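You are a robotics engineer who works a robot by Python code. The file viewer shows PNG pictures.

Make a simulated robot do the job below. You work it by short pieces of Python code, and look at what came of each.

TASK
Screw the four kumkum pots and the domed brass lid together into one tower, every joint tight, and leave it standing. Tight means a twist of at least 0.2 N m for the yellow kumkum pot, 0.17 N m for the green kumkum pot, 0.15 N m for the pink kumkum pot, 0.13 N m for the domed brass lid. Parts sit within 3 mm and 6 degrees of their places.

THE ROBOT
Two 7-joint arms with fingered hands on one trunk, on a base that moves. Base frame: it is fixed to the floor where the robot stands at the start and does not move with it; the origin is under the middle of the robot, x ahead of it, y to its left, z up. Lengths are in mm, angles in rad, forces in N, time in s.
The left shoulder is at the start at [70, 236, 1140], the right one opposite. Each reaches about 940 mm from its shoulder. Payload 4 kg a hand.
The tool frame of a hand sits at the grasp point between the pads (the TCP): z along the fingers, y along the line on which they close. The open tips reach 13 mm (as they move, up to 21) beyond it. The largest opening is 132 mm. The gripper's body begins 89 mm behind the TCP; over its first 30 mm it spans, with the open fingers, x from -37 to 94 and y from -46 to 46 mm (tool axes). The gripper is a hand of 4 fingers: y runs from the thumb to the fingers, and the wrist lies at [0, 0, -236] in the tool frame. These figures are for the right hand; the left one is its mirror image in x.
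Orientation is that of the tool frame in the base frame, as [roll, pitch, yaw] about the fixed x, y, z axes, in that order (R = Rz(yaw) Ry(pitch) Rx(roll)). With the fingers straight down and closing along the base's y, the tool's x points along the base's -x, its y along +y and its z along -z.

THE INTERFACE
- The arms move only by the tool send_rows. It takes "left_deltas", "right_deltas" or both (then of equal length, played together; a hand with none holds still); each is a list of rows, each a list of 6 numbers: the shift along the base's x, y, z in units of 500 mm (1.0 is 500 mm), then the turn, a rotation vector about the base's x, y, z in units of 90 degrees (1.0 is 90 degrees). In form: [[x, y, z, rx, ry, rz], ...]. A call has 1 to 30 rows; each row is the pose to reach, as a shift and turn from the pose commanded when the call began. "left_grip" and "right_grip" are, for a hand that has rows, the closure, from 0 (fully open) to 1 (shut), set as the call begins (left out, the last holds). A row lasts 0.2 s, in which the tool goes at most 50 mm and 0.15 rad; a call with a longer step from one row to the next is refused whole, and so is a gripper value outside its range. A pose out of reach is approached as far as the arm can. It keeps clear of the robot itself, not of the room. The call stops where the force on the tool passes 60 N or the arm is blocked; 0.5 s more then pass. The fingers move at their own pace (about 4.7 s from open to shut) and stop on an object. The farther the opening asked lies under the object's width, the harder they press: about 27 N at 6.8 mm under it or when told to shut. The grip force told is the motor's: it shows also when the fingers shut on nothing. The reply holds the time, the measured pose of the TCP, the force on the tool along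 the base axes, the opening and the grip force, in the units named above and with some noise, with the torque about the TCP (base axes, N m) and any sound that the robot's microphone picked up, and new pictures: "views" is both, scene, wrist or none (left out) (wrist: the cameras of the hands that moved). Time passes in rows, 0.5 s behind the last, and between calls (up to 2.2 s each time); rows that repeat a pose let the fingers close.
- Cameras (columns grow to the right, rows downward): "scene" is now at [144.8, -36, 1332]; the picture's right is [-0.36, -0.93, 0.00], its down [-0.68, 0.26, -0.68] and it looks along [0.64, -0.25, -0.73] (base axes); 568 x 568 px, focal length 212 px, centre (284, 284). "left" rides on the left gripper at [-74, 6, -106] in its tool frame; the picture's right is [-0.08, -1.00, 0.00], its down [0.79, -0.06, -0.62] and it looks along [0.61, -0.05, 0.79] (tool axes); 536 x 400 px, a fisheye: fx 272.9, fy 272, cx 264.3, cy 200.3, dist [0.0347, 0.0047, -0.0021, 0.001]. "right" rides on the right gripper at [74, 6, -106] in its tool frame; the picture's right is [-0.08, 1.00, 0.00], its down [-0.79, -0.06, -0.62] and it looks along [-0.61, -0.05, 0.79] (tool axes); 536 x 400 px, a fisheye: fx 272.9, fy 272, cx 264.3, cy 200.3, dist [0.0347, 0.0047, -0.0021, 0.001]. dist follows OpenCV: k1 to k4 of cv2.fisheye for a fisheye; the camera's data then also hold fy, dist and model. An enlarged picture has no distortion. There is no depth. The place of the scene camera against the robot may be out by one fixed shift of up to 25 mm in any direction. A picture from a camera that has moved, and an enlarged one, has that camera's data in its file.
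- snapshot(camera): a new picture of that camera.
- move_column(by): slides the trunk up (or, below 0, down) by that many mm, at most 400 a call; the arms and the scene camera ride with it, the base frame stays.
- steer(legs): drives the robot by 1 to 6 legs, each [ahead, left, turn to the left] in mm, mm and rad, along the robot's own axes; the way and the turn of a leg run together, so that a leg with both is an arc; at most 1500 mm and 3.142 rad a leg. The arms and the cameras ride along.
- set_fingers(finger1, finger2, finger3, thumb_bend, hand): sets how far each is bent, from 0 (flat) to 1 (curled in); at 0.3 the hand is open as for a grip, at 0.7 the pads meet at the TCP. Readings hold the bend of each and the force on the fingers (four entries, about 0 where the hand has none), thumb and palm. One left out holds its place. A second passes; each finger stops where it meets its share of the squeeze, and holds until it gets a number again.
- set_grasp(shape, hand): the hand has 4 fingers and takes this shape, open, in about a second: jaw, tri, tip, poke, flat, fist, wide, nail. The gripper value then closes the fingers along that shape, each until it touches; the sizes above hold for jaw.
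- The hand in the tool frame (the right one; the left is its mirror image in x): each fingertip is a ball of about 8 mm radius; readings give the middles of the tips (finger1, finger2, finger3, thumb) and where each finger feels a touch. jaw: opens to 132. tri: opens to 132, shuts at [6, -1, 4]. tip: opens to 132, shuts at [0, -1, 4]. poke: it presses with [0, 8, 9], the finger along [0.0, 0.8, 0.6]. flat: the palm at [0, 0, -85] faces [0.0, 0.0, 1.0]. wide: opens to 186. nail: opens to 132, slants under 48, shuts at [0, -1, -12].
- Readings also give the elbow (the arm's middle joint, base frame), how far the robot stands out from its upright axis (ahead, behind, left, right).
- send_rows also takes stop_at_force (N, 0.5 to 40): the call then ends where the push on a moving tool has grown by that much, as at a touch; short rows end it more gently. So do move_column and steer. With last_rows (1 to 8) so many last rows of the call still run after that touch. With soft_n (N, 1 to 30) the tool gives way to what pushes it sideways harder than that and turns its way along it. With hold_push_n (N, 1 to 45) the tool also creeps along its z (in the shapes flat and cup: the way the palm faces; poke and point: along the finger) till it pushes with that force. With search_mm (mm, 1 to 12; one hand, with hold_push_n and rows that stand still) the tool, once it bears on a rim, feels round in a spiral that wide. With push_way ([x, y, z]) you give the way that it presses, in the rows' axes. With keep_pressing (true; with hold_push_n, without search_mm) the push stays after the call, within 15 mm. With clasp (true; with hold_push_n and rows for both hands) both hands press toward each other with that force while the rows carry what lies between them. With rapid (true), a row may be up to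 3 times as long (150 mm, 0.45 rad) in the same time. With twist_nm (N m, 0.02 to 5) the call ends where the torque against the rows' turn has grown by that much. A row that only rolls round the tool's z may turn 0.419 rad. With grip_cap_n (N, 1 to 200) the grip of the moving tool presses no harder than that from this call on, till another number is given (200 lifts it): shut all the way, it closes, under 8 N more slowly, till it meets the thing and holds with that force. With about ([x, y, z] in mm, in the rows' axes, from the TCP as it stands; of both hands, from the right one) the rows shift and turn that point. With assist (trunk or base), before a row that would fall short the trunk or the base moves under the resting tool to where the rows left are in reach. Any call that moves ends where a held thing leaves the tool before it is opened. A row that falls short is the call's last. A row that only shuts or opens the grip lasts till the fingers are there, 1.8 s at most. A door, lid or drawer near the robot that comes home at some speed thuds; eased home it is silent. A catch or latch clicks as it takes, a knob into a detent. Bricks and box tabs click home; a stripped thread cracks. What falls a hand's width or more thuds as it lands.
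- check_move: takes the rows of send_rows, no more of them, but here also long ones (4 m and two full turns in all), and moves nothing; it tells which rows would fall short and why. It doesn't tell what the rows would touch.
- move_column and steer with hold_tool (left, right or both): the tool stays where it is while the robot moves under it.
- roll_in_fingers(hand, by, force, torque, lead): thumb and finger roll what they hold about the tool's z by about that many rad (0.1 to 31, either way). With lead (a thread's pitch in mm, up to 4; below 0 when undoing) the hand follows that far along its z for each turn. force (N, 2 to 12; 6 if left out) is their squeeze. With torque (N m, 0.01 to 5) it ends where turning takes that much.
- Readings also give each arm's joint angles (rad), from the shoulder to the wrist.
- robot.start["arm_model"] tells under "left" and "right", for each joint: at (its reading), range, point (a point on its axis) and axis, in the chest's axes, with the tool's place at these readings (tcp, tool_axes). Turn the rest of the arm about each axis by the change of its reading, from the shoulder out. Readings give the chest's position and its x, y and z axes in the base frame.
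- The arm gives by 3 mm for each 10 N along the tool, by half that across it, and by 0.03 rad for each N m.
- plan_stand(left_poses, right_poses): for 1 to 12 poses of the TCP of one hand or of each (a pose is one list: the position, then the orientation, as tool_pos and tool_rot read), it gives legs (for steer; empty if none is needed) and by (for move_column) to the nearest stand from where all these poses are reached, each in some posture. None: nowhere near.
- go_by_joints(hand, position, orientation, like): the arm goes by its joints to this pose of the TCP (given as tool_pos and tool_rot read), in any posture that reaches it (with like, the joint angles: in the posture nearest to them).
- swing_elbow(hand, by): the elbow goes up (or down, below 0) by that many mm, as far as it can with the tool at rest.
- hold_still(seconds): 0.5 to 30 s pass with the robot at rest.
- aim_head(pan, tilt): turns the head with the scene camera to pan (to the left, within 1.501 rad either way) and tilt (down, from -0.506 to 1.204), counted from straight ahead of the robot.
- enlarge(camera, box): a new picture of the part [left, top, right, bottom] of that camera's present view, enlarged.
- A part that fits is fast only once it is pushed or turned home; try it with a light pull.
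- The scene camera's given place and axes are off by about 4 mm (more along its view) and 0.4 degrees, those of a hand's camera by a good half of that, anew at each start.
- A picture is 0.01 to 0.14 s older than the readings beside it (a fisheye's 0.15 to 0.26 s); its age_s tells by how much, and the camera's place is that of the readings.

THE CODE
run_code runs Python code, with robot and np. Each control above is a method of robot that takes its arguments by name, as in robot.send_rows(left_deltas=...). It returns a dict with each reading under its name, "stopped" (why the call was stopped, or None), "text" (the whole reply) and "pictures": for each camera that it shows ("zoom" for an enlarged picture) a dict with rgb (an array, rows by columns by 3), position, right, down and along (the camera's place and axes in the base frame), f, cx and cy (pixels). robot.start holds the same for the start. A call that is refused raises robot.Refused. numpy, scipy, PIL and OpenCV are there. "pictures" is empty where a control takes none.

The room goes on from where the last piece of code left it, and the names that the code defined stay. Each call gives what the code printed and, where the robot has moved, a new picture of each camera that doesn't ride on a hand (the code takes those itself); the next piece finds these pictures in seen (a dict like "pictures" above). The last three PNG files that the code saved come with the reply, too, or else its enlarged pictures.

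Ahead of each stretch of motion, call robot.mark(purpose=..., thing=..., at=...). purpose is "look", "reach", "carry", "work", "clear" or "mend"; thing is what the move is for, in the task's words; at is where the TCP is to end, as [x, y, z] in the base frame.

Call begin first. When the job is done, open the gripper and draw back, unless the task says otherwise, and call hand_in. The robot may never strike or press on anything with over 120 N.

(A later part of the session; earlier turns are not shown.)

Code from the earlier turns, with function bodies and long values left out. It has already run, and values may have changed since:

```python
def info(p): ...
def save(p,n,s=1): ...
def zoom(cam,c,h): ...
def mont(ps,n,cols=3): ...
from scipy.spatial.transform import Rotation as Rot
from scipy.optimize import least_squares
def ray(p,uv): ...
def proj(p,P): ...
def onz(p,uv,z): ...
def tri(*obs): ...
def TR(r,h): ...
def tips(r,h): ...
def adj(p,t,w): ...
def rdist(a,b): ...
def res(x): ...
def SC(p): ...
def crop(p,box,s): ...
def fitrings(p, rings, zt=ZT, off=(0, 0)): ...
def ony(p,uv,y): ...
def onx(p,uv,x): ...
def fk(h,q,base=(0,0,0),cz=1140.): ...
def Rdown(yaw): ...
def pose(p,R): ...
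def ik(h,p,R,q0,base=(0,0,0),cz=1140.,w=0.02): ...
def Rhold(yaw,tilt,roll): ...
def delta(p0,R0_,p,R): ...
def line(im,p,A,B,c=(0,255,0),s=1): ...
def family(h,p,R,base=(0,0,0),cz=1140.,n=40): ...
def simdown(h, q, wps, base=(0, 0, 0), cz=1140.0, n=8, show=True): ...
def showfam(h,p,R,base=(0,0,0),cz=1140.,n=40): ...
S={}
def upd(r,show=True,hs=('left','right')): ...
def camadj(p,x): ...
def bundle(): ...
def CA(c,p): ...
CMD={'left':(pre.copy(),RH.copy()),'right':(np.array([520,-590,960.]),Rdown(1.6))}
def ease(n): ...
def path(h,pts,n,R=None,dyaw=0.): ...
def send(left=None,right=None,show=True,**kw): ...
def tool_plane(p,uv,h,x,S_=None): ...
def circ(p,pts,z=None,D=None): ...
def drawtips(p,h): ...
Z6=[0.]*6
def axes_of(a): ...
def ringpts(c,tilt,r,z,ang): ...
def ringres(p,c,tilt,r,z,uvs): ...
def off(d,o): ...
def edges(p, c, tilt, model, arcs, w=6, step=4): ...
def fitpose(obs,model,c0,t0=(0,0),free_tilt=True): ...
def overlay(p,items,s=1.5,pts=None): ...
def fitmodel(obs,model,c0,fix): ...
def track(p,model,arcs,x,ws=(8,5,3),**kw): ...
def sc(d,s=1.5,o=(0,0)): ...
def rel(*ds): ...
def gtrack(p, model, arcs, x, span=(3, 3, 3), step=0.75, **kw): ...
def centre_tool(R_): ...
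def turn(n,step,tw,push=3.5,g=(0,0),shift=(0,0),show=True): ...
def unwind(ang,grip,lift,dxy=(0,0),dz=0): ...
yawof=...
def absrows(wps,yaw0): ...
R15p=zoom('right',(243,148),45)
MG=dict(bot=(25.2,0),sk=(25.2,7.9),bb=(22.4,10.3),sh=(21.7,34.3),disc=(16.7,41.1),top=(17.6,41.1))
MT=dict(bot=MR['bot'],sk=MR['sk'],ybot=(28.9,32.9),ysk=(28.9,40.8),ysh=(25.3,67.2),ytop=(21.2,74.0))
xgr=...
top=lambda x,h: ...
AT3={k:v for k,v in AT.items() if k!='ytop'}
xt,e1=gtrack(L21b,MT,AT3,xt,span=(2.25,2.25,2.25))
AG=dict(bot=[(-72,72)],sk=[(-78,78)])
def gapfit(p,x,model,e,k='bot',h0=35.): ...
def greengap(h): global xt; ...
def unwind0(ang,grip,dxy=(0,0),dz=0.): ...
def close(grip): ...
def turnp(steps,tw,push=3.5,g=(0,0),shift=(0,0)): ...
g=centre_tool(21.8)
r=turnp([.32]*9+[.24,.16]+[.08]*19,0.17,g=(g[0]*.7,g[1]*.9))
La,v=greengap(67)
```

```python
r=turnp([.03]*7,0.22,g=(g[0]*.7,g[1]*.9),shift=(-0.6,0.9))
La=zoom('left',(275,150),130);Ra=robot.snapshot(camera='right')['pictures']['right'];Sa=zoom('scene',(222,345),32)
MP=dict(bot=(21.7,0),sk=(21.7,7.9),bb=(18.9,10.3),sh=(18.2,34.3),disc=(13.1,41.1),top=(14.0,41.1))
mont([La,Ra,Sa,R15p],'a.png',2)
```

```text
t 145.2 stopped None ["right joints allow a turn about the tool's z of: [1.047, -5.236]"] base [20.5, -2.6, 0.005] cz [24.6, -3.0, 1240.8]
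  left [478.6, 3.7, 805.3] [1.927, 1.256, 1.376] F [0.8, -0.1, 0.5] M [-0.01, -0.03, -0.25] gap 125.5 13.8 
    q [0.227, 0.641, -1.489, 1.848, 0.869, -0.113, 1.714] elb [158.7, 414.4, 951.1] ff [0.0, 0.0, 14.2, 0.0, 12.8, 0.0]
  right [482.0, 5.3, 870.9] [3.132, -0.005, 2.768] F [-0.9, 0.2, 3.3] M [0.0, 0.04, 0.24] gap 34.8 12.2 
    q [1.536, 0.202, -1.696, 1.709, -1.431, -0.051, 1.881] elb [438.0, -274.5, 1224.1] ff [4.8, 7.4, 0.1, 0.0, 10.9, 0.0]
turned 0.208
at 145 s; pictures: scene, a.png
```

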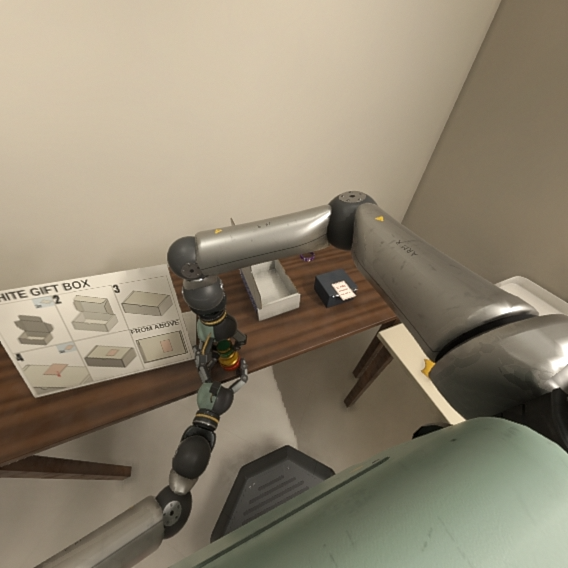

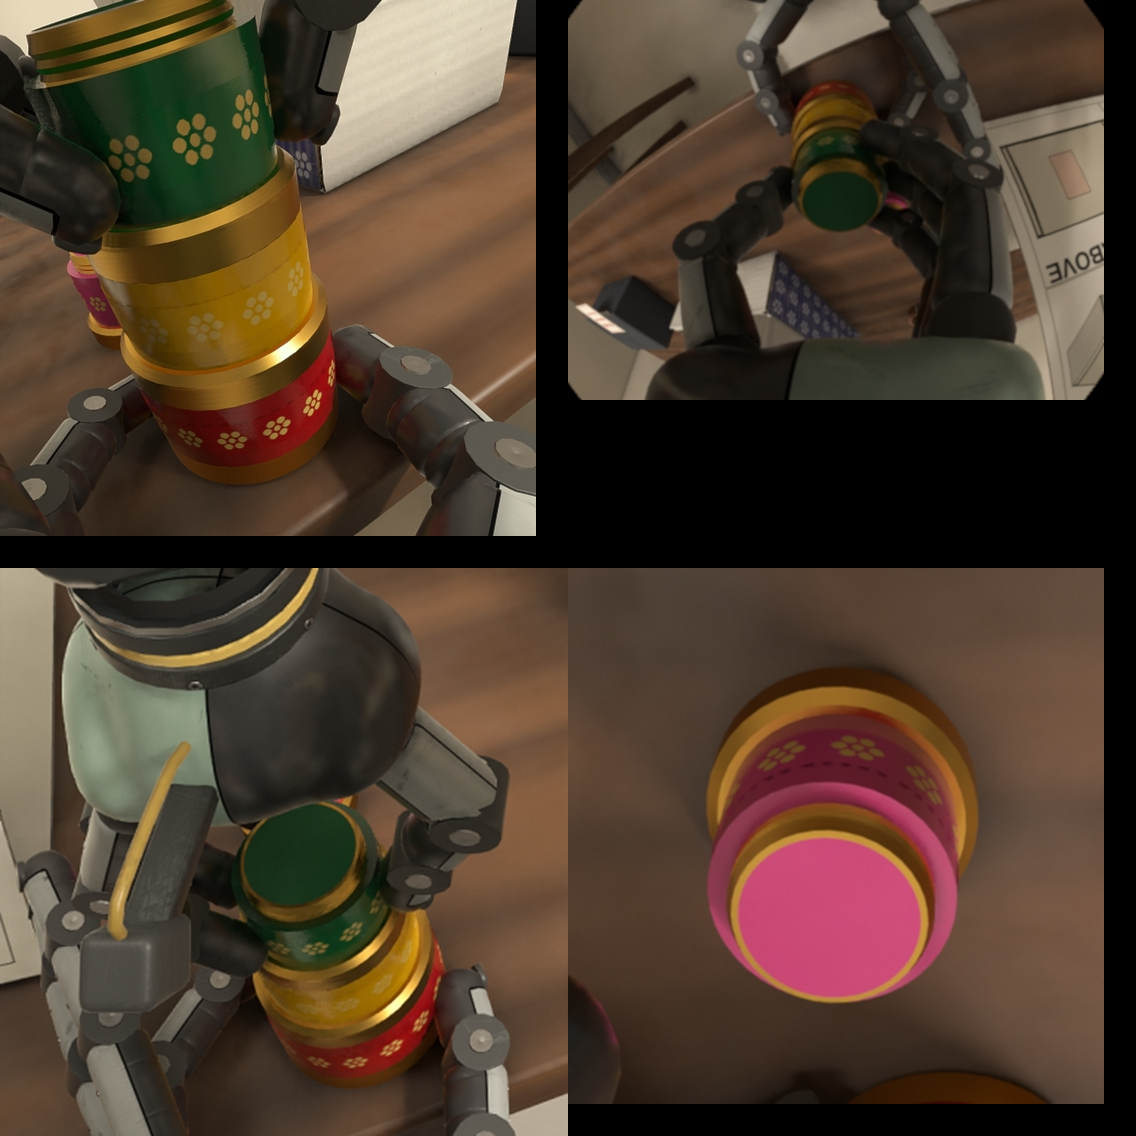

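```python
pR=sc(dict(top=[(731,917),(760,855),(830,830),(900,855),(928,917),(900,978),(830,1003),(760,978)],sh=[(708,888),(745,812),(833,782),(920,812),(957,888)],sk=[(706,805),(745,722),(843,687),(938,722),(978,805)]),1,(568,568))
xp,m=fitpose([(R15p,pR)],MP,[567,15,777],free_tilt=False);cp=circ(R15p,pR['top'],818)[0];print(xp,m,cp)
robot.mark(purpose='clear',thing='green kumkum pot',at=[482,5,920])
p0=CMD['right'][0];y0=yawof(CMD['right'][1]);print(y0)
r=send(right=[Z6]+absrows([(p0[0],p0[1],p0[2]+15,y0+.1),(p0[0],p0[1],p0[2]+35,y0+.24),(p0[0],p0[1],918,y0+.38)],y0),right_grip=0.56)
assert not r['stopped']
robot.mark(purpose='reach',thing='pink kumkum pot',at=[567,15,808])
p0=CMD['right'][0];y0=yawof(CMD['right'][1]);ye=np.pi+.1
tg=np.r_[cp[:2],808]-Rdown(ye)@[0,2.3,0];print(tg)
w=[(*p0,a) for a in np.linspace(y0,ye-.4,8)[1:]]
w+=[(505,7,918,ye-.26),(540,12,916,ye-.12),(tg[0]-6,tg[1],905,ye),(tg[0],tg[1],880,ye),(tg[0],tg[1],850,ye),(tg[0],tg[1],826,ye),(tg[0],tg[1],813,ye),(*tg,ye)]
rows=absrows(w,y0);c=robot.check_move(right_deltas=rows)['text'];print(c)
if c.startswith('every') and np.hypot(*(tg[:2]-[567,16]))<8: r=send(right=rows)
R22=zoom('right',(266,175),75);S22=zoom('scene',(222,325),45);mont([R22,S22,robot.snapshot(camera='left')['pictures']['left']],'a.png')
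```

```text
[566.029  11.935 778.681   0.      0.   ] 0.114 [565.1  12.3  14.3]
-0.37364061812908433
t 147.6 stopped None ["right joints allow a turn about the tool's z of: [1.396, -4.887]"] base [20.5, -2.5, 0.005] cz [24.7, -2.8, 1240.6]
  left [478.4, 4.0, 805.3] [1.928, 1.258, 1.387] F [-1.2, -0.2, 0.2] M [0.0, 0.04, 0.0] gap 125.6 12.7 
    q [0.22, 0.635, -1.484, 1.85, 0.874, -0.117, 1.707] elb [157.7, 414.4, 950.2] ff [0.0, 0.0, 12.6, 0.0, 12.9, 0.1]
  right [482.0, 4.4, 918.2] [-3.137, 0.001, -3.136] F [-0.1, 0.2, 1.4] M [-0.01, 0.02, 0.0] gap 57.2 0.0 
    q [1.782, 0.171, -1.85, 1.78, -1.295, 0.147, 1.6] elb [431.4, -265.5, 1304.8] ff [0.1, 0.0, 0.0, 0.0, 0.1, 0.0]
[564.87   14.589 808.   ]
every row is in reach
right fingertips at the last pose, as now bent (base frame): [[591.0, -22.0, 801.0], [569.0, -25.0, 802.0], [546.0, -26.0, 803.0], [561.0, 51.0, 804.0]]
t 151.1 stopped None ["right joints allow a turn about the tool's z of: [5.061, -1.396]"] base [20.5, -2.6, 0.005] cz [25.0, -2.7, 1241.0]
  left [478.9, 3.9, 805.2] [1.926, 1.256, 1.387] F [0.9, -0.4, 0.6] M [0.0, -0.01, 0.03] gap 125.6 12.6 
    q [0.222, 0.635, -1.484, 1.848, 0.874, -0.115, 1.709] elb [155.9, 413.6, 951.0] ff [0.0, 0.1, 12.8, 0.0, 12.8, 0.1]
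  right [564.6, 12.3, 806.5] [3.14, 0.004, 0.098] F [0.1, 0.0, -0.4] M [0.01, 0.02, 0.01] gap 57.5 0.1 
    q [1.71, -0.038, -2.229, 1.347, -0.946, 0.274, -1.808] elb [438.1, -199.1, 1270.0] ff [0.0, 0.0, 0.0, 0.1, 0.1, 0.1]
at 151 s; pictures: scene, a.png
```

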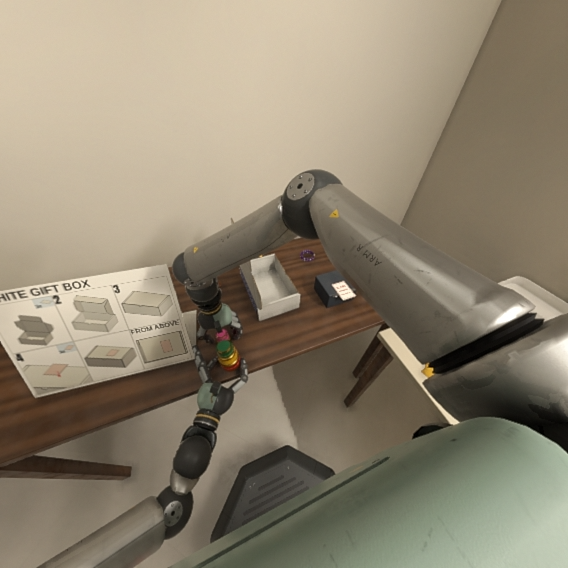

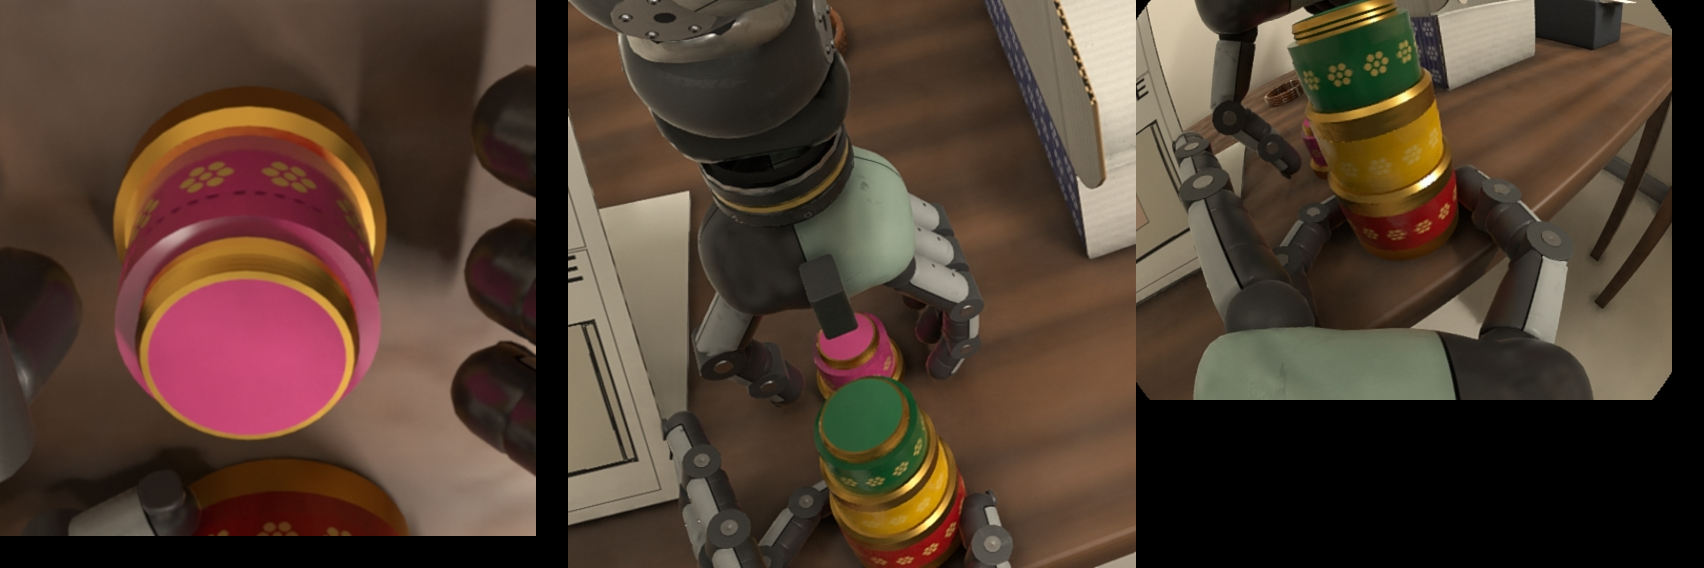

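```python
pR2=dict(top=[(139,356),(165,300),(248,270),(330,300),(355,356),(328,412),(248,439),(168,412)],sh=[(116,323),(150,252),(248,213),(346,252),(380,323)],sk=[(114,220),(150,143),(250,107),(350,143),(386,220)],bot=[(190,99),(250,86),(310,98)])
xp,m=fitpose([(R22,pR2)],MP,[565,13,777],free_tilt=False);p_,R_=TR(S,'right');gt=R_.T@(top(xp,25)-p_);print(xp,m,gt)
APR=dict(top=[(-180,180)],disc=[(-180,180)],sh=[(-110,110)],sk=[(-90,90)],bot=[(-45,45)])
e=edges(R22,xp[:3],(0,0),MP,APR,w=3);c_,MPf,m=fitmodel([(R22,e)],{k:MP[k] for k in APR},xp[:3],xp[2]);print(c_,MPf,m)
p20=np.array([479.7,1.9,889.8]);R20_=Rot.from_euler('xyz',[-3.139,-0.002,1.314]).as_matrix();print('green ref',R20_.T@(top(xgr,25)-p20))
mont([overlay(R22,[],pts=[e])],'a.png')
```

```text
[563.715  14.901 775.467   0.      0.   ] 0.132 [-0.603 -2.684  6.032]
[563.398  14.983 775.467] {'top': (14.19, 40.53), 'disc': (13.15, 40.69), 'sh': (18.37, 33.98), 'sk': (21.87, 8.04), 'bot': (21.79, 0.0)} 0.02504841182334601
green ref [-2.237  1.476  6.061]
at 151 s; pictures: a.png
```

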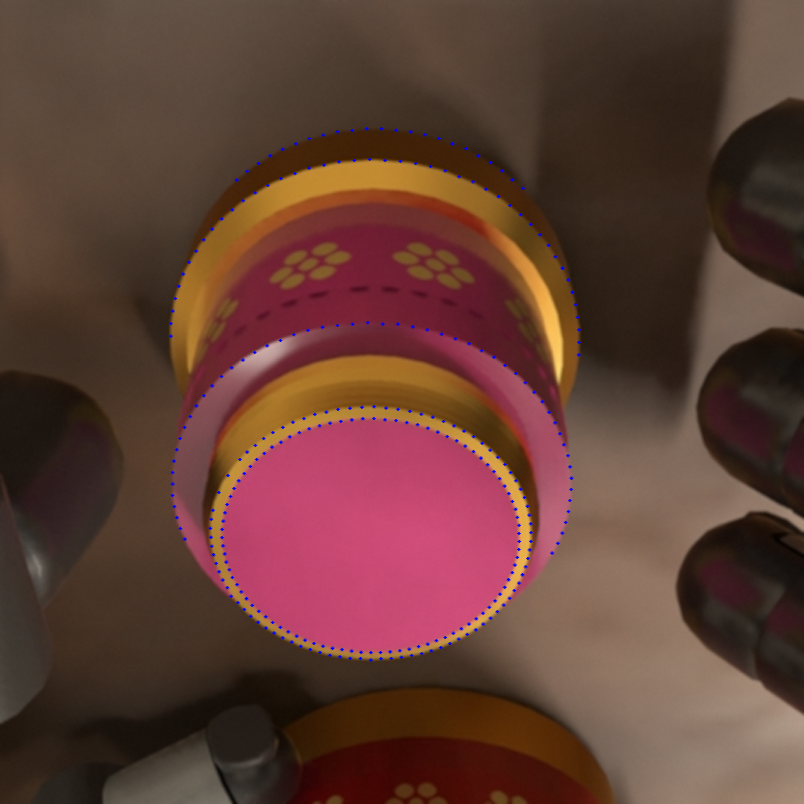

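```python
MP.update(MPf)
r=send(right=rel((1.2,4.2,0.7),(1.2,4.2,0.7),(1.2,4.2,0.7),(1.2,4.2,0.7),(1.2,4.2,0.7)),right_grip=0.95)
print(S['right_fingertips'],S.get('right_touch'));g=centre_tool(18.3);print(g)
R23=zoom('right',(266,175),75)
if S['right_gripper_force']>10:
    robot.mark(purpose='carry',thing='pink kumkum pot',at=[480,5,913])
    TK=np.array([480.3,5.0]);p0=CMD['right'][0];y0=yawof(CMD['right'][1])%(2*np.pi);ye=4.5
    tg=np.r_[TK,923.5]-Rdown(ye)@[g[0]*.7,g[1],0]
    w=[(p0[0],p0[1],z,y0) for z in (818,840,870,900)]+[(p0[0]-6,p0[1]-1,925,y0),(538,12,934,y0+.1),(508,8,935,y0+.24),(487,6,934,y0+.38),(tg[0],tg[1],932,y0+.52)]
    w+=[(tg[0],tg[1],932,a) for a in np.linspace(y0+.52,ye-.12,3)[1:]]+[(*tg,ye)]
    rows=absrows(w,y0);c=robot.check_move(right_deltas=rows)['text'];print(c)
    if c.startswith('every'): r=send(right=rows)
L24=zoom('left',(240,70),70);L24b=zoom('left',(275,150),130);R24=zoom('right',(266,160),80);S24=zoom('scene',(222,345),24)
mont([overlay(L24,[]),overlay(R24,[])],'a.png');mont([R23,L24b,S24],'b.png')
```

```text
t 152.5 stopped None ["right joints allow a turn about the tool's z of: [5.061, -1.396]"] base [20.5, -2.5, 0.005] cz [24.9, -2.6, 1240.9]
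  left [478.9, 4.0, 805.3] [1.928, 1.256, 1.387] F [0.2, 0.1, -0.4] M [0.0, 0.0, 0.04] gap 125.6 13.2 
    q [0.222, 0.635, -1.484, 1.848, 0.873, -0.117, 1.707] elb [155.9, 413.6, 951.0] ff [0.1, 0.1, 12.7, 0.0, 12.9, 0.1]
  right [566.5, 17.6, 808.3] [3.14, 0.004, 0.098] F [-1.2, 0.3, 0.2] M [-0.02, 0.02, -0.02] gap 27.6 12.2 
    q [1.71, -0.051, -2.229, 1.333, -0.949, 0.283, -1.808] elb [438.3, -194.1, 1269.6] ff [0.4, 7.9, 0.1, 0.0, 8.6, 0.1]
[[22.3, 15.4, 3.5], [-0.5, 26.8, 6.4], [-22.9, 15.8, 2.8], [0.4, -22.0, 3.0]] [[17.5, 12.0, 3.1], [-0.6, 21.4, 5.6], None, [-0.2, -14.8, 2.7]]
[ 1.475  3.324 18.209]
every row is in reach
right fingertips at the last pose, as now bent (base frame): [[498.0, 22.0, 920.0], [503.0, -3.0, 917.0], [488.0, -23.0, 920.0], [456.0, 8.0, 920.0]]
t 155.3 stopped None ["right joints allow a turn about the tool's z of: [5.934, -0.524]"] base [20.5, -2.6, 0.005] cz [24.8, -2.9, 1240.4]
  left [479.1, 3.8, 805.2] [1.928, 1.256, 1.389] F [0.1, 0.8, -0.3] M [0.0, 0.0, 0.01] gap 125.6 12.8 
    q [0.222, 0.635, -1.484, 1.85, 0.873, -0.117, 1.707] elb [156.7, 413.7, 947.7] ff [0.0, 0.0, 12.6, 0.0, 13.1, 0.1]
  right [477.0, 3.8, 922.2] [-3.138, 0.007, 1.351] F [0.5, 0.7, -1.0] M [0.0, 0.01, 0.02] gap 26.5 11.9 
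    q [2.079, 0.052, -2.192, 1.857, -0.881, 0.337, -2.73] elb [401.0, -229.4, 1395.3] ff [0.9, 8.1, 0.2, 0.0, 9.2, 0.0]
at 155 s; pictures: scene, a.png, b.png
```

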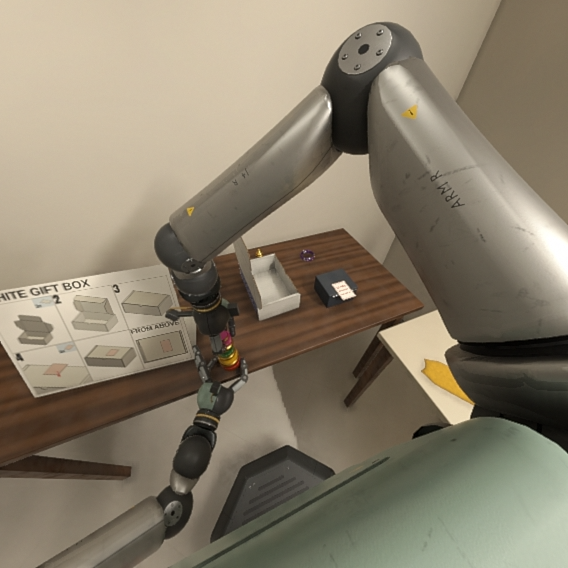

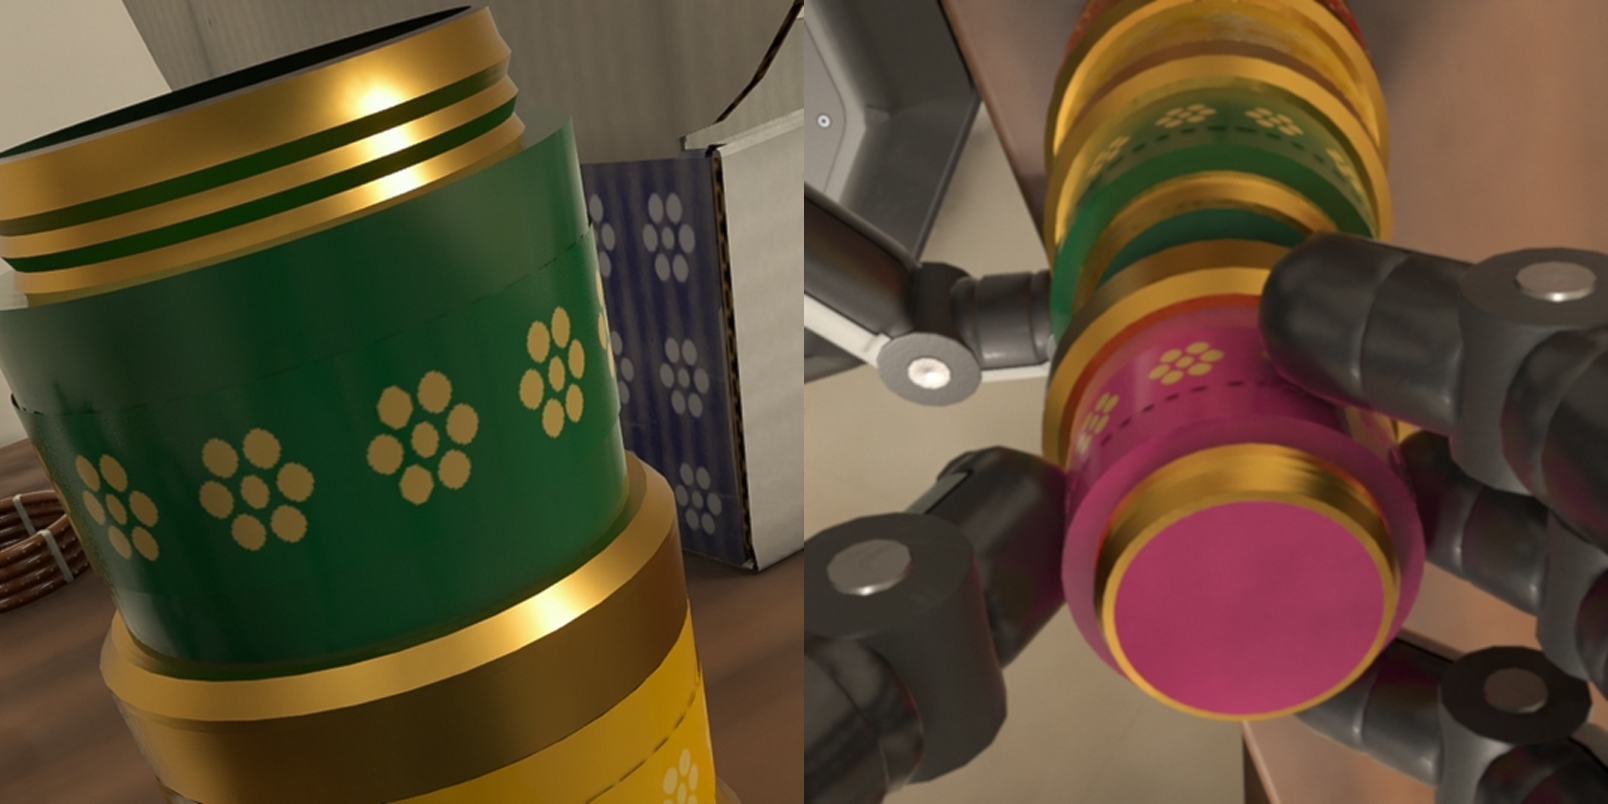

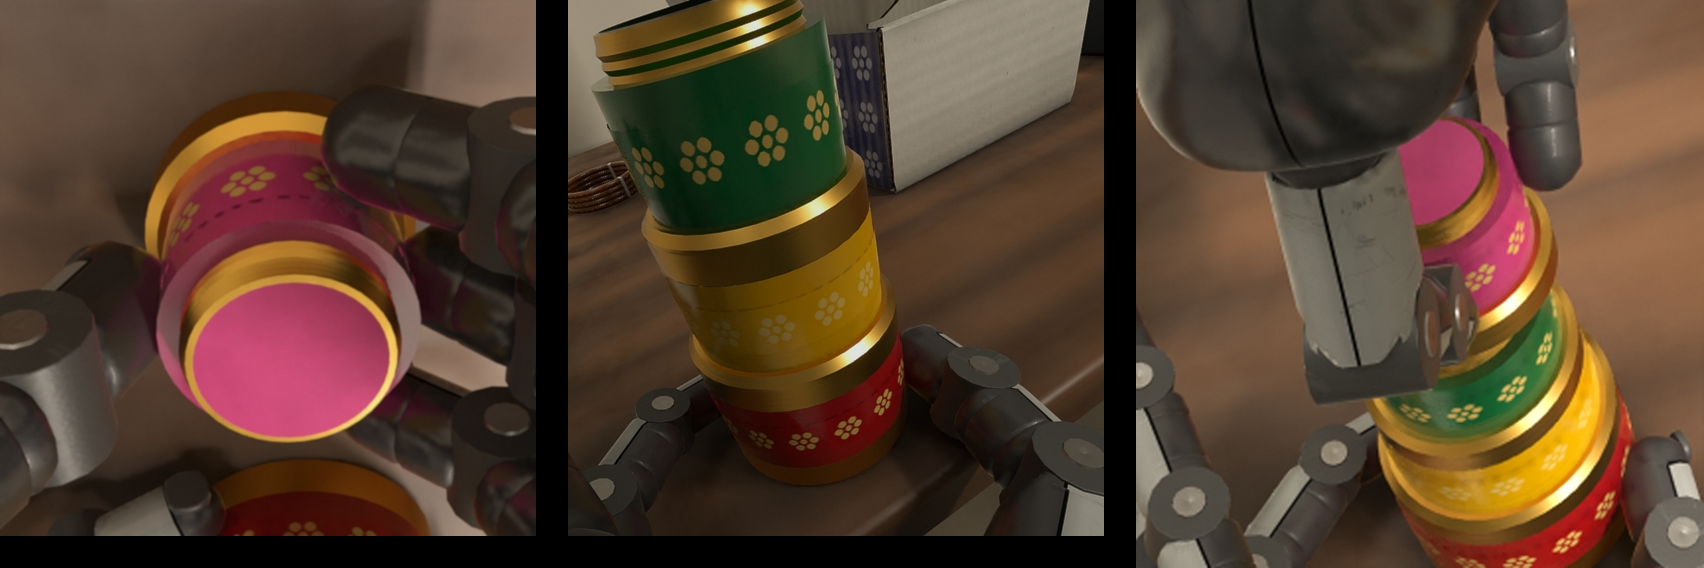

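```python
HG=66.9
MT.update(gbot=(25.3,HG),gsk=(25.3,HG+7.9),gsh=(21.8,HG+34.2),gtop=(17.65,HG+41.0),gdisc=(16.7,HG+41.1))
AT4=dict(bot=[(-60,60)],sk=[(-60,60)],ybot=[(-65,65)],ysk=[(-80,80)],gbot=[(-70,70)],gsk=[(-78,78)],gsh=[(-75,75)])
xt,e1=gtrack(L24b,MT,AT4,np.r_[xt[:3],0.005,0],span=(2.25,2.25,2.25))
pR3=sc(dict(top=[(1101,598),(1135,525),(1248,489),(1362,528),(1397,600),(1358,682),(1248,720),(1138,680)],sh=[(1063,560),(1110,467),(1243,416),(1375,468),(1424,565)],sk=[(1043,420),(1090,320),(1160,278),(1228,267)],bot=[(1150,255),(1225,239),(1280,246)]),o=(804,0))
xp,m=fitpose([(R24,pR3)],MP,[480,4,892]);print(xp,m)
APH=dict(top=[(-180,180)],disc=[(-180,180)],sh=[(-115,115)],sk=[(-5,90)],bot=[(-10,45)])
xp,ep=track(R24,MP,APH,xp,ws=(3,2.5))
tR=sc(dict(gsk=[(1045,205),(1075,130),(1140,73),(1217,55),(1295,74),(1360,130),(1392,205)],gsh=[(1051,295),(1080,220),(1145,163),(1217,147),(1290,163),(1352,217)],gdisc=[(1105,275),(1150,225),(1217,206),(1285,226)]),o=(804,0))
xtr,m=fitpose([(R24,tR)],MT,[480,3,777],xt[3:],free_tilt=False);print('tower R',xtr,m)
xtr,etr=track(R24,MT,dict(ysk=[(-90,90)],gsk=[(-90,90)],gsh=[(-60,90)],gdisc=[(-35,55)],gbot=[(-35,35)]),xtr,ws=(3,2.5),free_tilt=False)
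print('R offset',top(xtr,HG+41)-xp[:3],'tilt',xp[3:]-xt[3:])
mont([overlay(L24b,[],pts=[e1]),overlay(R24,[],pts=[ep,etr])],'a.png')
```

```text
[485.74    3.744 778.015   0.004   0.006] 0.06
[480.405  -0.798 892.184   0.046  -0.003] 0.072
[480.298  -0.88  892.144   0.049  -0.003] 0.026
tower R [480.98    3.7   775.84    0.004   0.006] 0.112
[481.187   3.983 776.281   0.004   0.006] 0.047
R offset [ 1.342  5.553 -7.967] tilt [ 0.045 -0.009]
at 155 s; pictures: a.png
```

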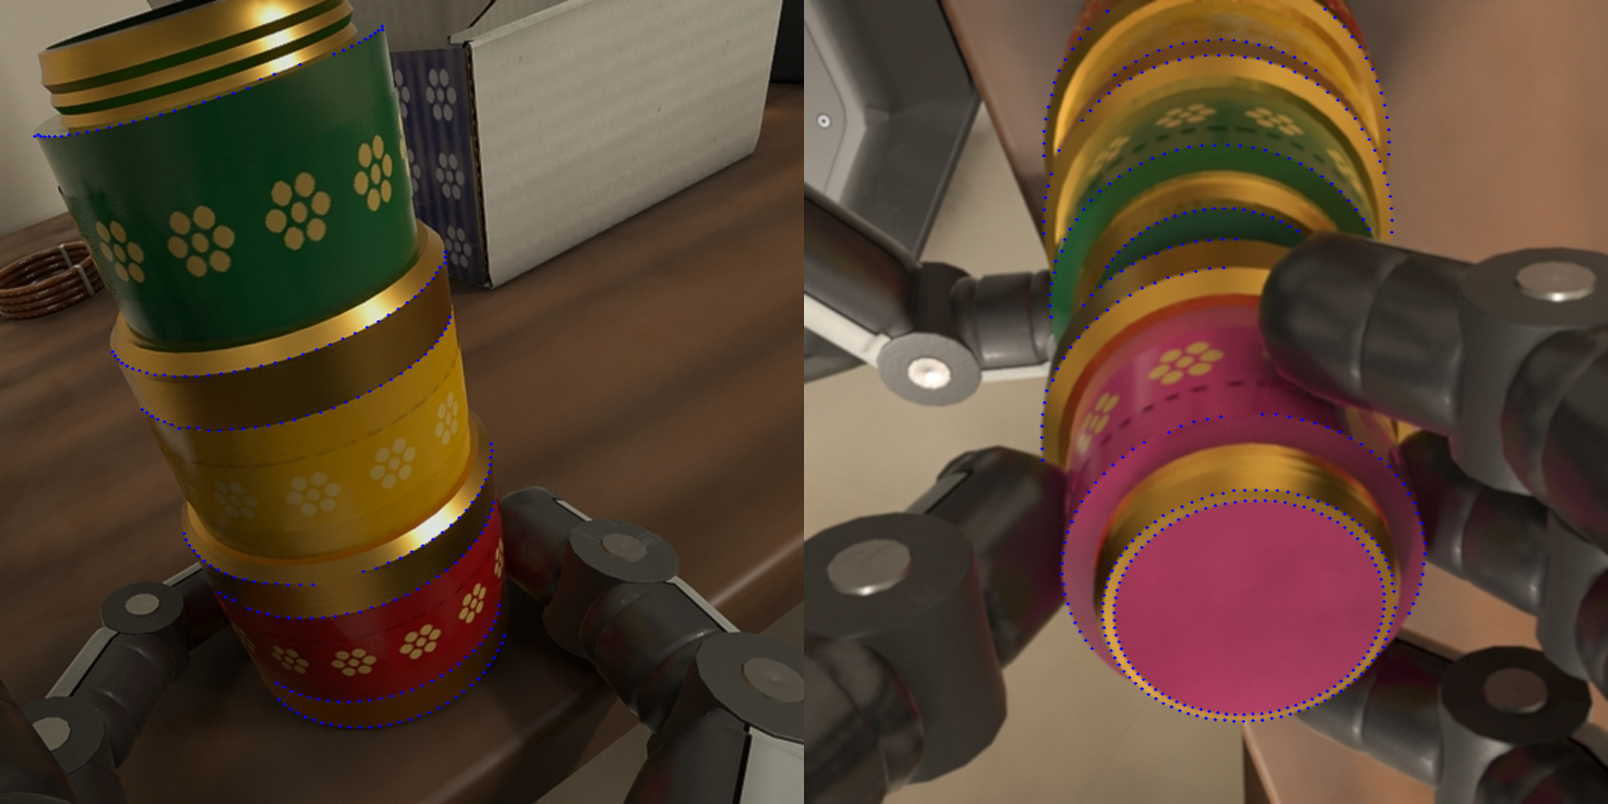

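```python
tl_=np.array([-0.006,-0.042,0])/(np.pi/2)
def relt(ds,ts): return [[float(v) for v in np.r_[np.array(d)/500,t]] for d,t in zip(ds,ts)]
r=send(right=relt([(0,3.5,-2),(0,5.4,-5)],[tl_*.6,tl_]))
R25=zoom('right',(266,160),80);L25=zoom('left',(230,60),75)
p_,R_=TR(S,'right')
xp2,ep=gtrack(R25,MP,APH,np.r_[xp[:3]+[1.3,5.3,-5],0.006,0.003],span=(2.25,2.25,2.25))
ATR=dict(ysk=[(-90,90)],gsk=[(-90,90)],gsh=[(-60,70)],gbot=[(-35,35)])
xtr2,etr=gtrack(R25,MT,ATR,xtr,span=(2.25,2.25,2.25),free_tilt=False)
print('R offset',top(xtr2,HG+41)-xp2[:3],'tilt',xp2[3:]-xt[3:])
mont([overlay(L25,[]),overlay(R25,[],pts=[ep,etr])],'a.png')
```

```text
t 156.1 stopped None ["right joints allow a turn about the tool's z of: [5.76, -0.349]"] base [20.5, -2.6, 0.005] cz [24.7, -2.5, 1240.4]
  left [479.0, 4.0, 805.2] [1.928, 1.256, 1.387] F [-0.5, 0.3, -0.7] M [0.02, 0.0, -0.01] gap 125.6 12.7 
    q [0.222, 0.635, -1.484, 1.85, 0.873, -0.117, 1.709] elb [156.7, 413.7, 947.7] ff [0.0, 0.0, 12.7, 0.1, 12.8, 0.0]
  right [477.3, 9.8, 917.4] [3.108, 0.003, 1.35] F [-0.1, -0.2, 0.0] M [-0.02, 0.0, 0.02] gap 24.1 12.2 
    q [2.075, 0.031, -2.187, 1.869, -0.885, 0.29, -2.702] elb [405.2, -222.5, 1394.4] ff [1.2, 7.9, 0.2, 0.0, 9.0, 0.0]
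Traceback (most recent call last):
  File "code62", line 5, in <module>
    R25=zoom('right',(266,160),80);L25=zoom('left',(230,60),75)
                                       ~~~~^^^^^^^^^^^^^^^^^^^^
  File "code2", line 12, in zoom
    return robot.enlarge(camera=cam,box=[int(c[0]-h),int(c[1]-h),int(c[0]+h),int(c[1]+h)])['pictures']['zoom']
           ~~~~~~~~~~~~~^^^^^^^^^^^^^^^^^^^^^^^^^^^^^^^^^^^^^^^^^^^^^^^^^^^^^^^^^^^^^^^^^^
Refused: -15 is not a number from 0 to 400
at 156 s; pictures: scene, 251_zoom.png
```

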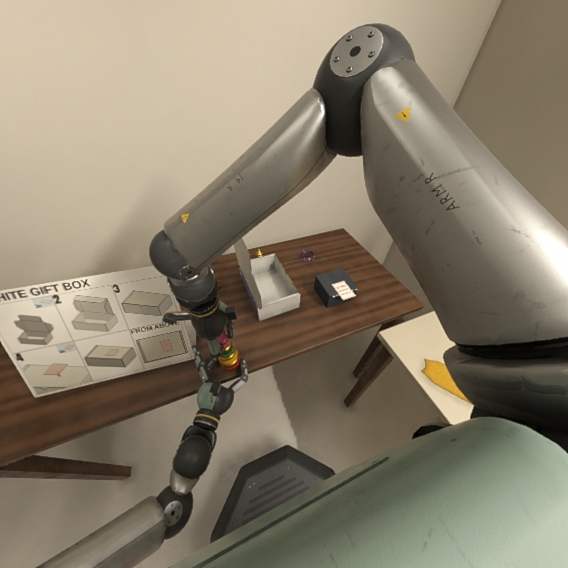

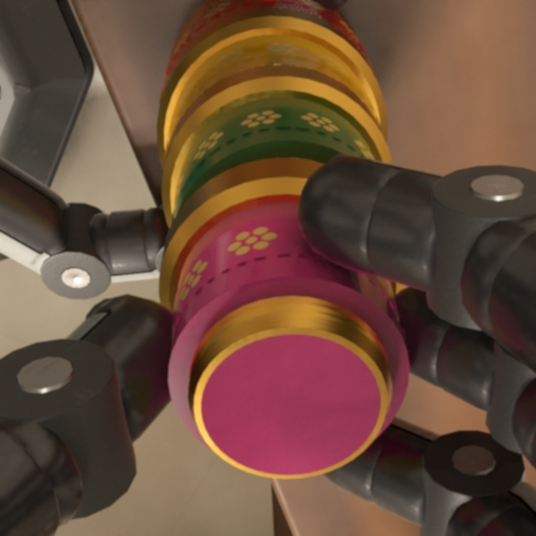

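```python
L25=zoom('left',(215,80),80)
xp2,ep=gtrack(R25,MP,APH,np.r_[xp[:3]+[1.3,5.3,-5],0.006,0.003],span=(2.25,2.25,2.25))
ATR=dict(ysk=[(-90,90)],gsk=[(-70,90)],ybot=[(-30,30)],gbot=[(-35,35)])
xtr2,etr=gtrack(R25,MT,ATR,xtr,span=(2.25,2.25,2.25),free_tilt=False)
print('R offset',top(xtr2,HG+41)-xp2[:3],top(xtr,HG+41)-xp2[:3],'tilt',xp2[3:]-xt[3:])
mont([overlay(L25,[]),overlay(R25,[],pts=[ep,etr])],'a.png');save(zoom('scene',(222,345),18),'b.png',1.5)
```

```text
[481.4     4.945 887.172  -0.017  -0.002] 0.028
[482.168   3.383 777.112   0.004   0.006] 0.058
R offset [ 1.222 -0.872 -2.163] [ 0.241 -0.272 -2.994] tilt [-0.021 -0.009]
at 156 s; pictures: a.png, b.png
```

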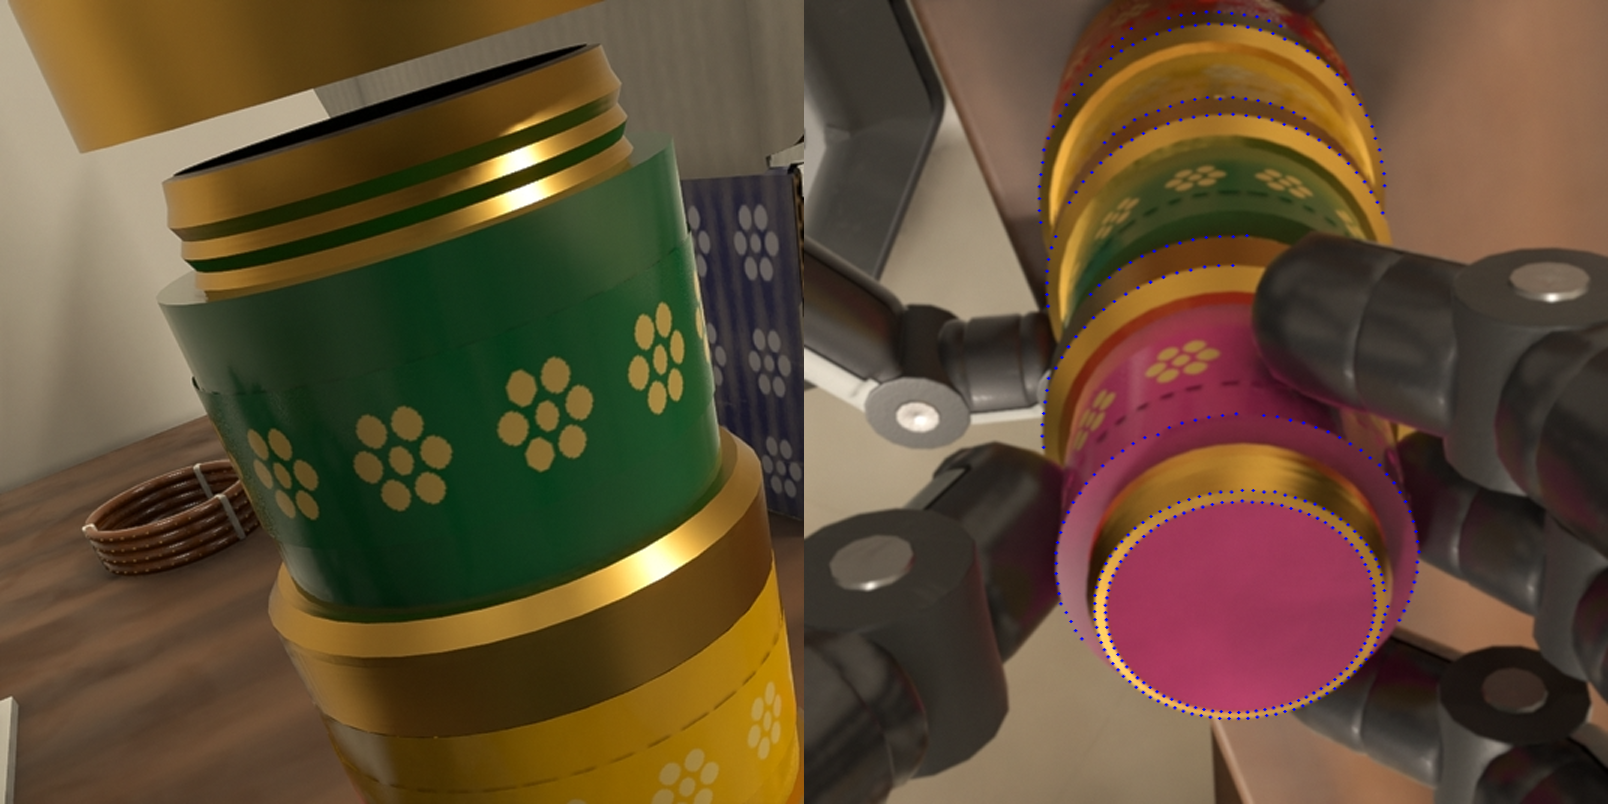

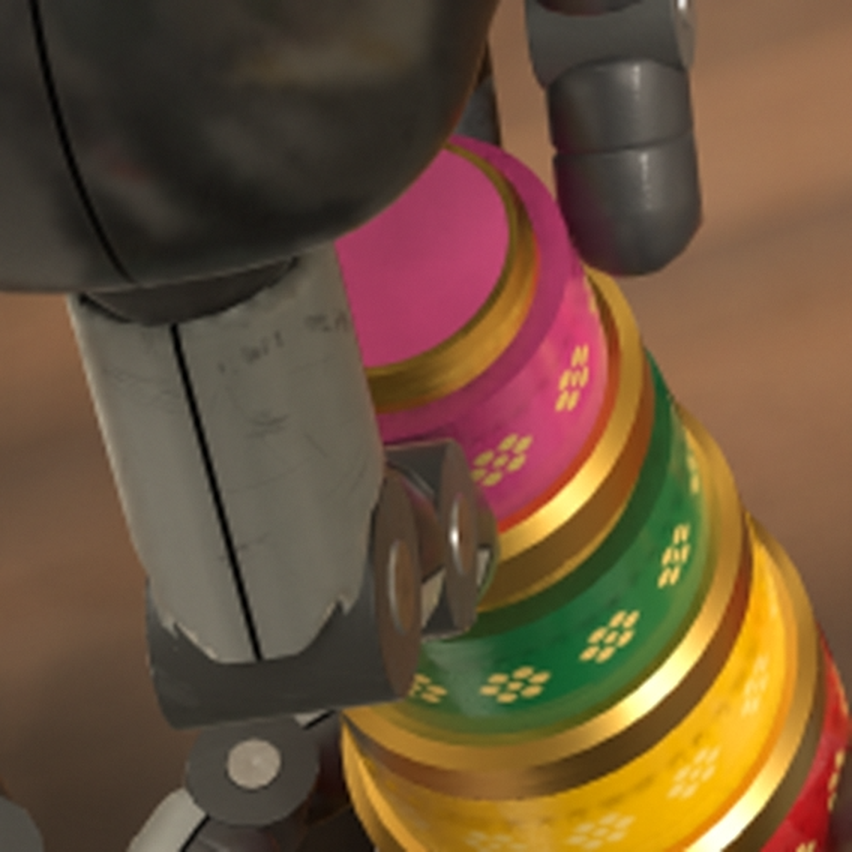

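```python
tl_=np.array([-0.004,0.024,0])/(np.pi/2)
r=send(right=relt([(1.7,-1.3,-z) for z in (0.8,2,3.5,5,6.5,8,9.5)],[tl_]*7),stop_at_force=3)
L26=zoom('left',(215,80),80);R26=zoom('right',(266,160),80);L26b=zoom('left',(275,150),130)
xt,e1=gtrack(L26b,MT,AT4,xt,span=(1.5,1.5,1.5))
print(S['right_fingertips'],S['right_touch'],centre_tool(18.3))
mont([overlay(L26,[(xt,dict(a=(21.8,HG+34),b=(21.8,HG+39)))]),overlay(R26,[])],'a.png')
```

```text
t 157.7 stopped stopped in row 5 (right hand): the force on the tool changed by as much as was asked; the commanded pose now lies on the row's line, as far along as the tool got ["right joints allow a turn about the tool's z of: [5.934, -0.349]", "stopped in row 5 (right hand): the force on the tool changed by as much as was asked; the commanded pose now lies on the row's line, as far along as the tool got"] base [20.5, -2.6, 0.005] cz [24.5, -2.8, 1240.4]
  left [479.0, 3.7, 805.3] [1.926, 1.256, 1.387] F [-0.2, -0.3, 0.7] M [0.02, -0.01, -0.02] gap 125.4 12.7 
    q [0.222, 0.635, -1.484, 1.85, 0.873, -0.117, 1.709] elb [156.7, 413.7, 947.7] ff [0.0, 0.1, 12.6, 0.0, 12.8, 0.1]
  right [478.5, 7.7, 916.0] [3.128, 0.009, 1.352] F [-0.7, -0.2, 1.7] M [0.02, -0.01, -0.04] gap 24.0 12.4 
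    q [2.063, 0.03, -2.196, 1.845, -0.883, 0.312, -2.721] elb [408.0, -224.0, 1389.8] ff [1.1, 7.8, 0.2, 0.1, 9.4, 0.0]
[485.721   3.646 777.982   0.01    0.001] 0.054
[[23.3, 13.8, 2.9], [-0.5, 26.8, 6.4], [-23.3, 15.3, 3.8], [0.4, -22.6, 4.0]] [[16.7, 9.6, 2.4], [0.2, 21.1, 6.0], None, [0.2, -15.6, 3.8]] [-0.323  2.749 18.353]
at 158 s; pictures: scene, a.png
```

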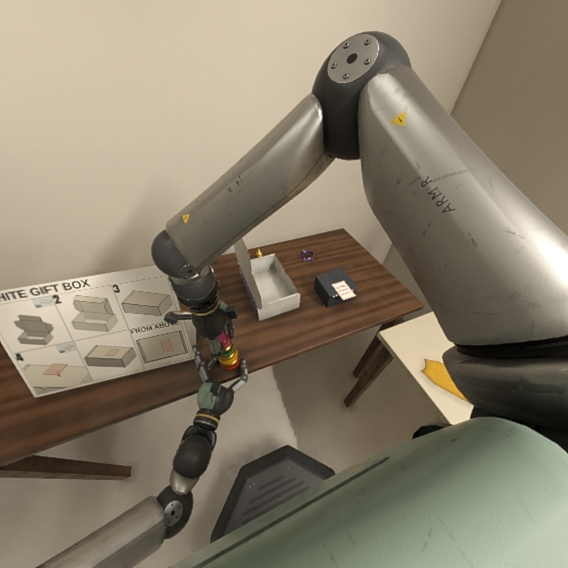

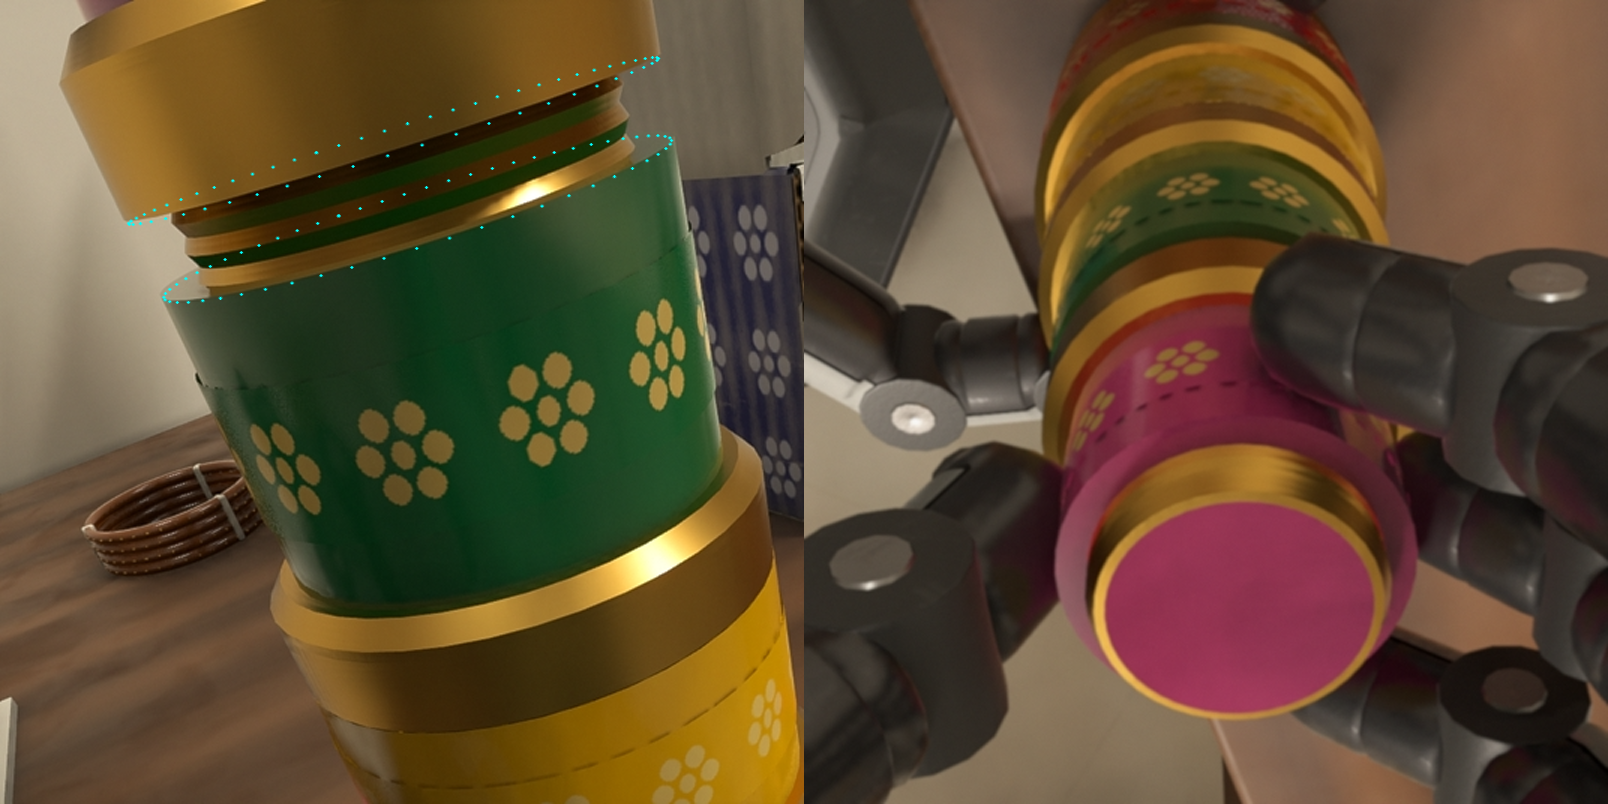

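```python
robot.mark(purpose='work',thing='pink kumkum pot',at=[480,7,909])
r=turnp([.32]*18,0.13,g=(0,2.5),shift=(-0.4,0.5))
def look(h):
    global xt
    La=zoom('left',(215,80),80);Lb=zoom('left',(275,150),130);xt,e1=gtrack(Lb,MT,AT4,xt,span=(2.25,2.25,2.25))
    mont([overlay(La,[(xt,dict(a=(21.8,HG+34),b=(21.8,HG+34+h)))]),overlay(zoom('right',(266,160),80),[])],'a.png')
look(5-1.83)
```

```text
t 161.8 stopped None ["right joints allow a turn about the tool's z of: [0.175, -6.283]"] base [20.5, -2.6, 0.005] cz [24.5, -2.9, 1240.4]
  left [479.0, 3.8, 805.2] [1.927, 1.256, 1.386] F [0.7, -0.5, -0.7] M [0.04, -0.05, 0.0] gap 125.3 12.8 
    q [0.222, 0.635, -1.484, 1.85, 0.873, -0.117, 1.707] elb [156.7, 413.7, 947.7] ff [0.0, 0.1, 12.8, 0.1, 12.8, 0.1]
  right [478.2, 7.1, 913.0] [3.123, 0.011, 1.876] F [-1.0, -0.3, 3.0] M [0.0, 0.04, 0.06] gap 24.0 12.3 
    q [1.62, 0.19, -1.667, 1.765, -1.484, 0.009, 2.843] elb [440.0, -271.1, 1251.9] ff [1.3, 8.2, 0.1, 0.1, 9.6, 0.1]
turned 5.759
[485.727   3.788 777.846   0.005  -0.   ] 0.059
at 162 s; pictures: scene, a.png
```

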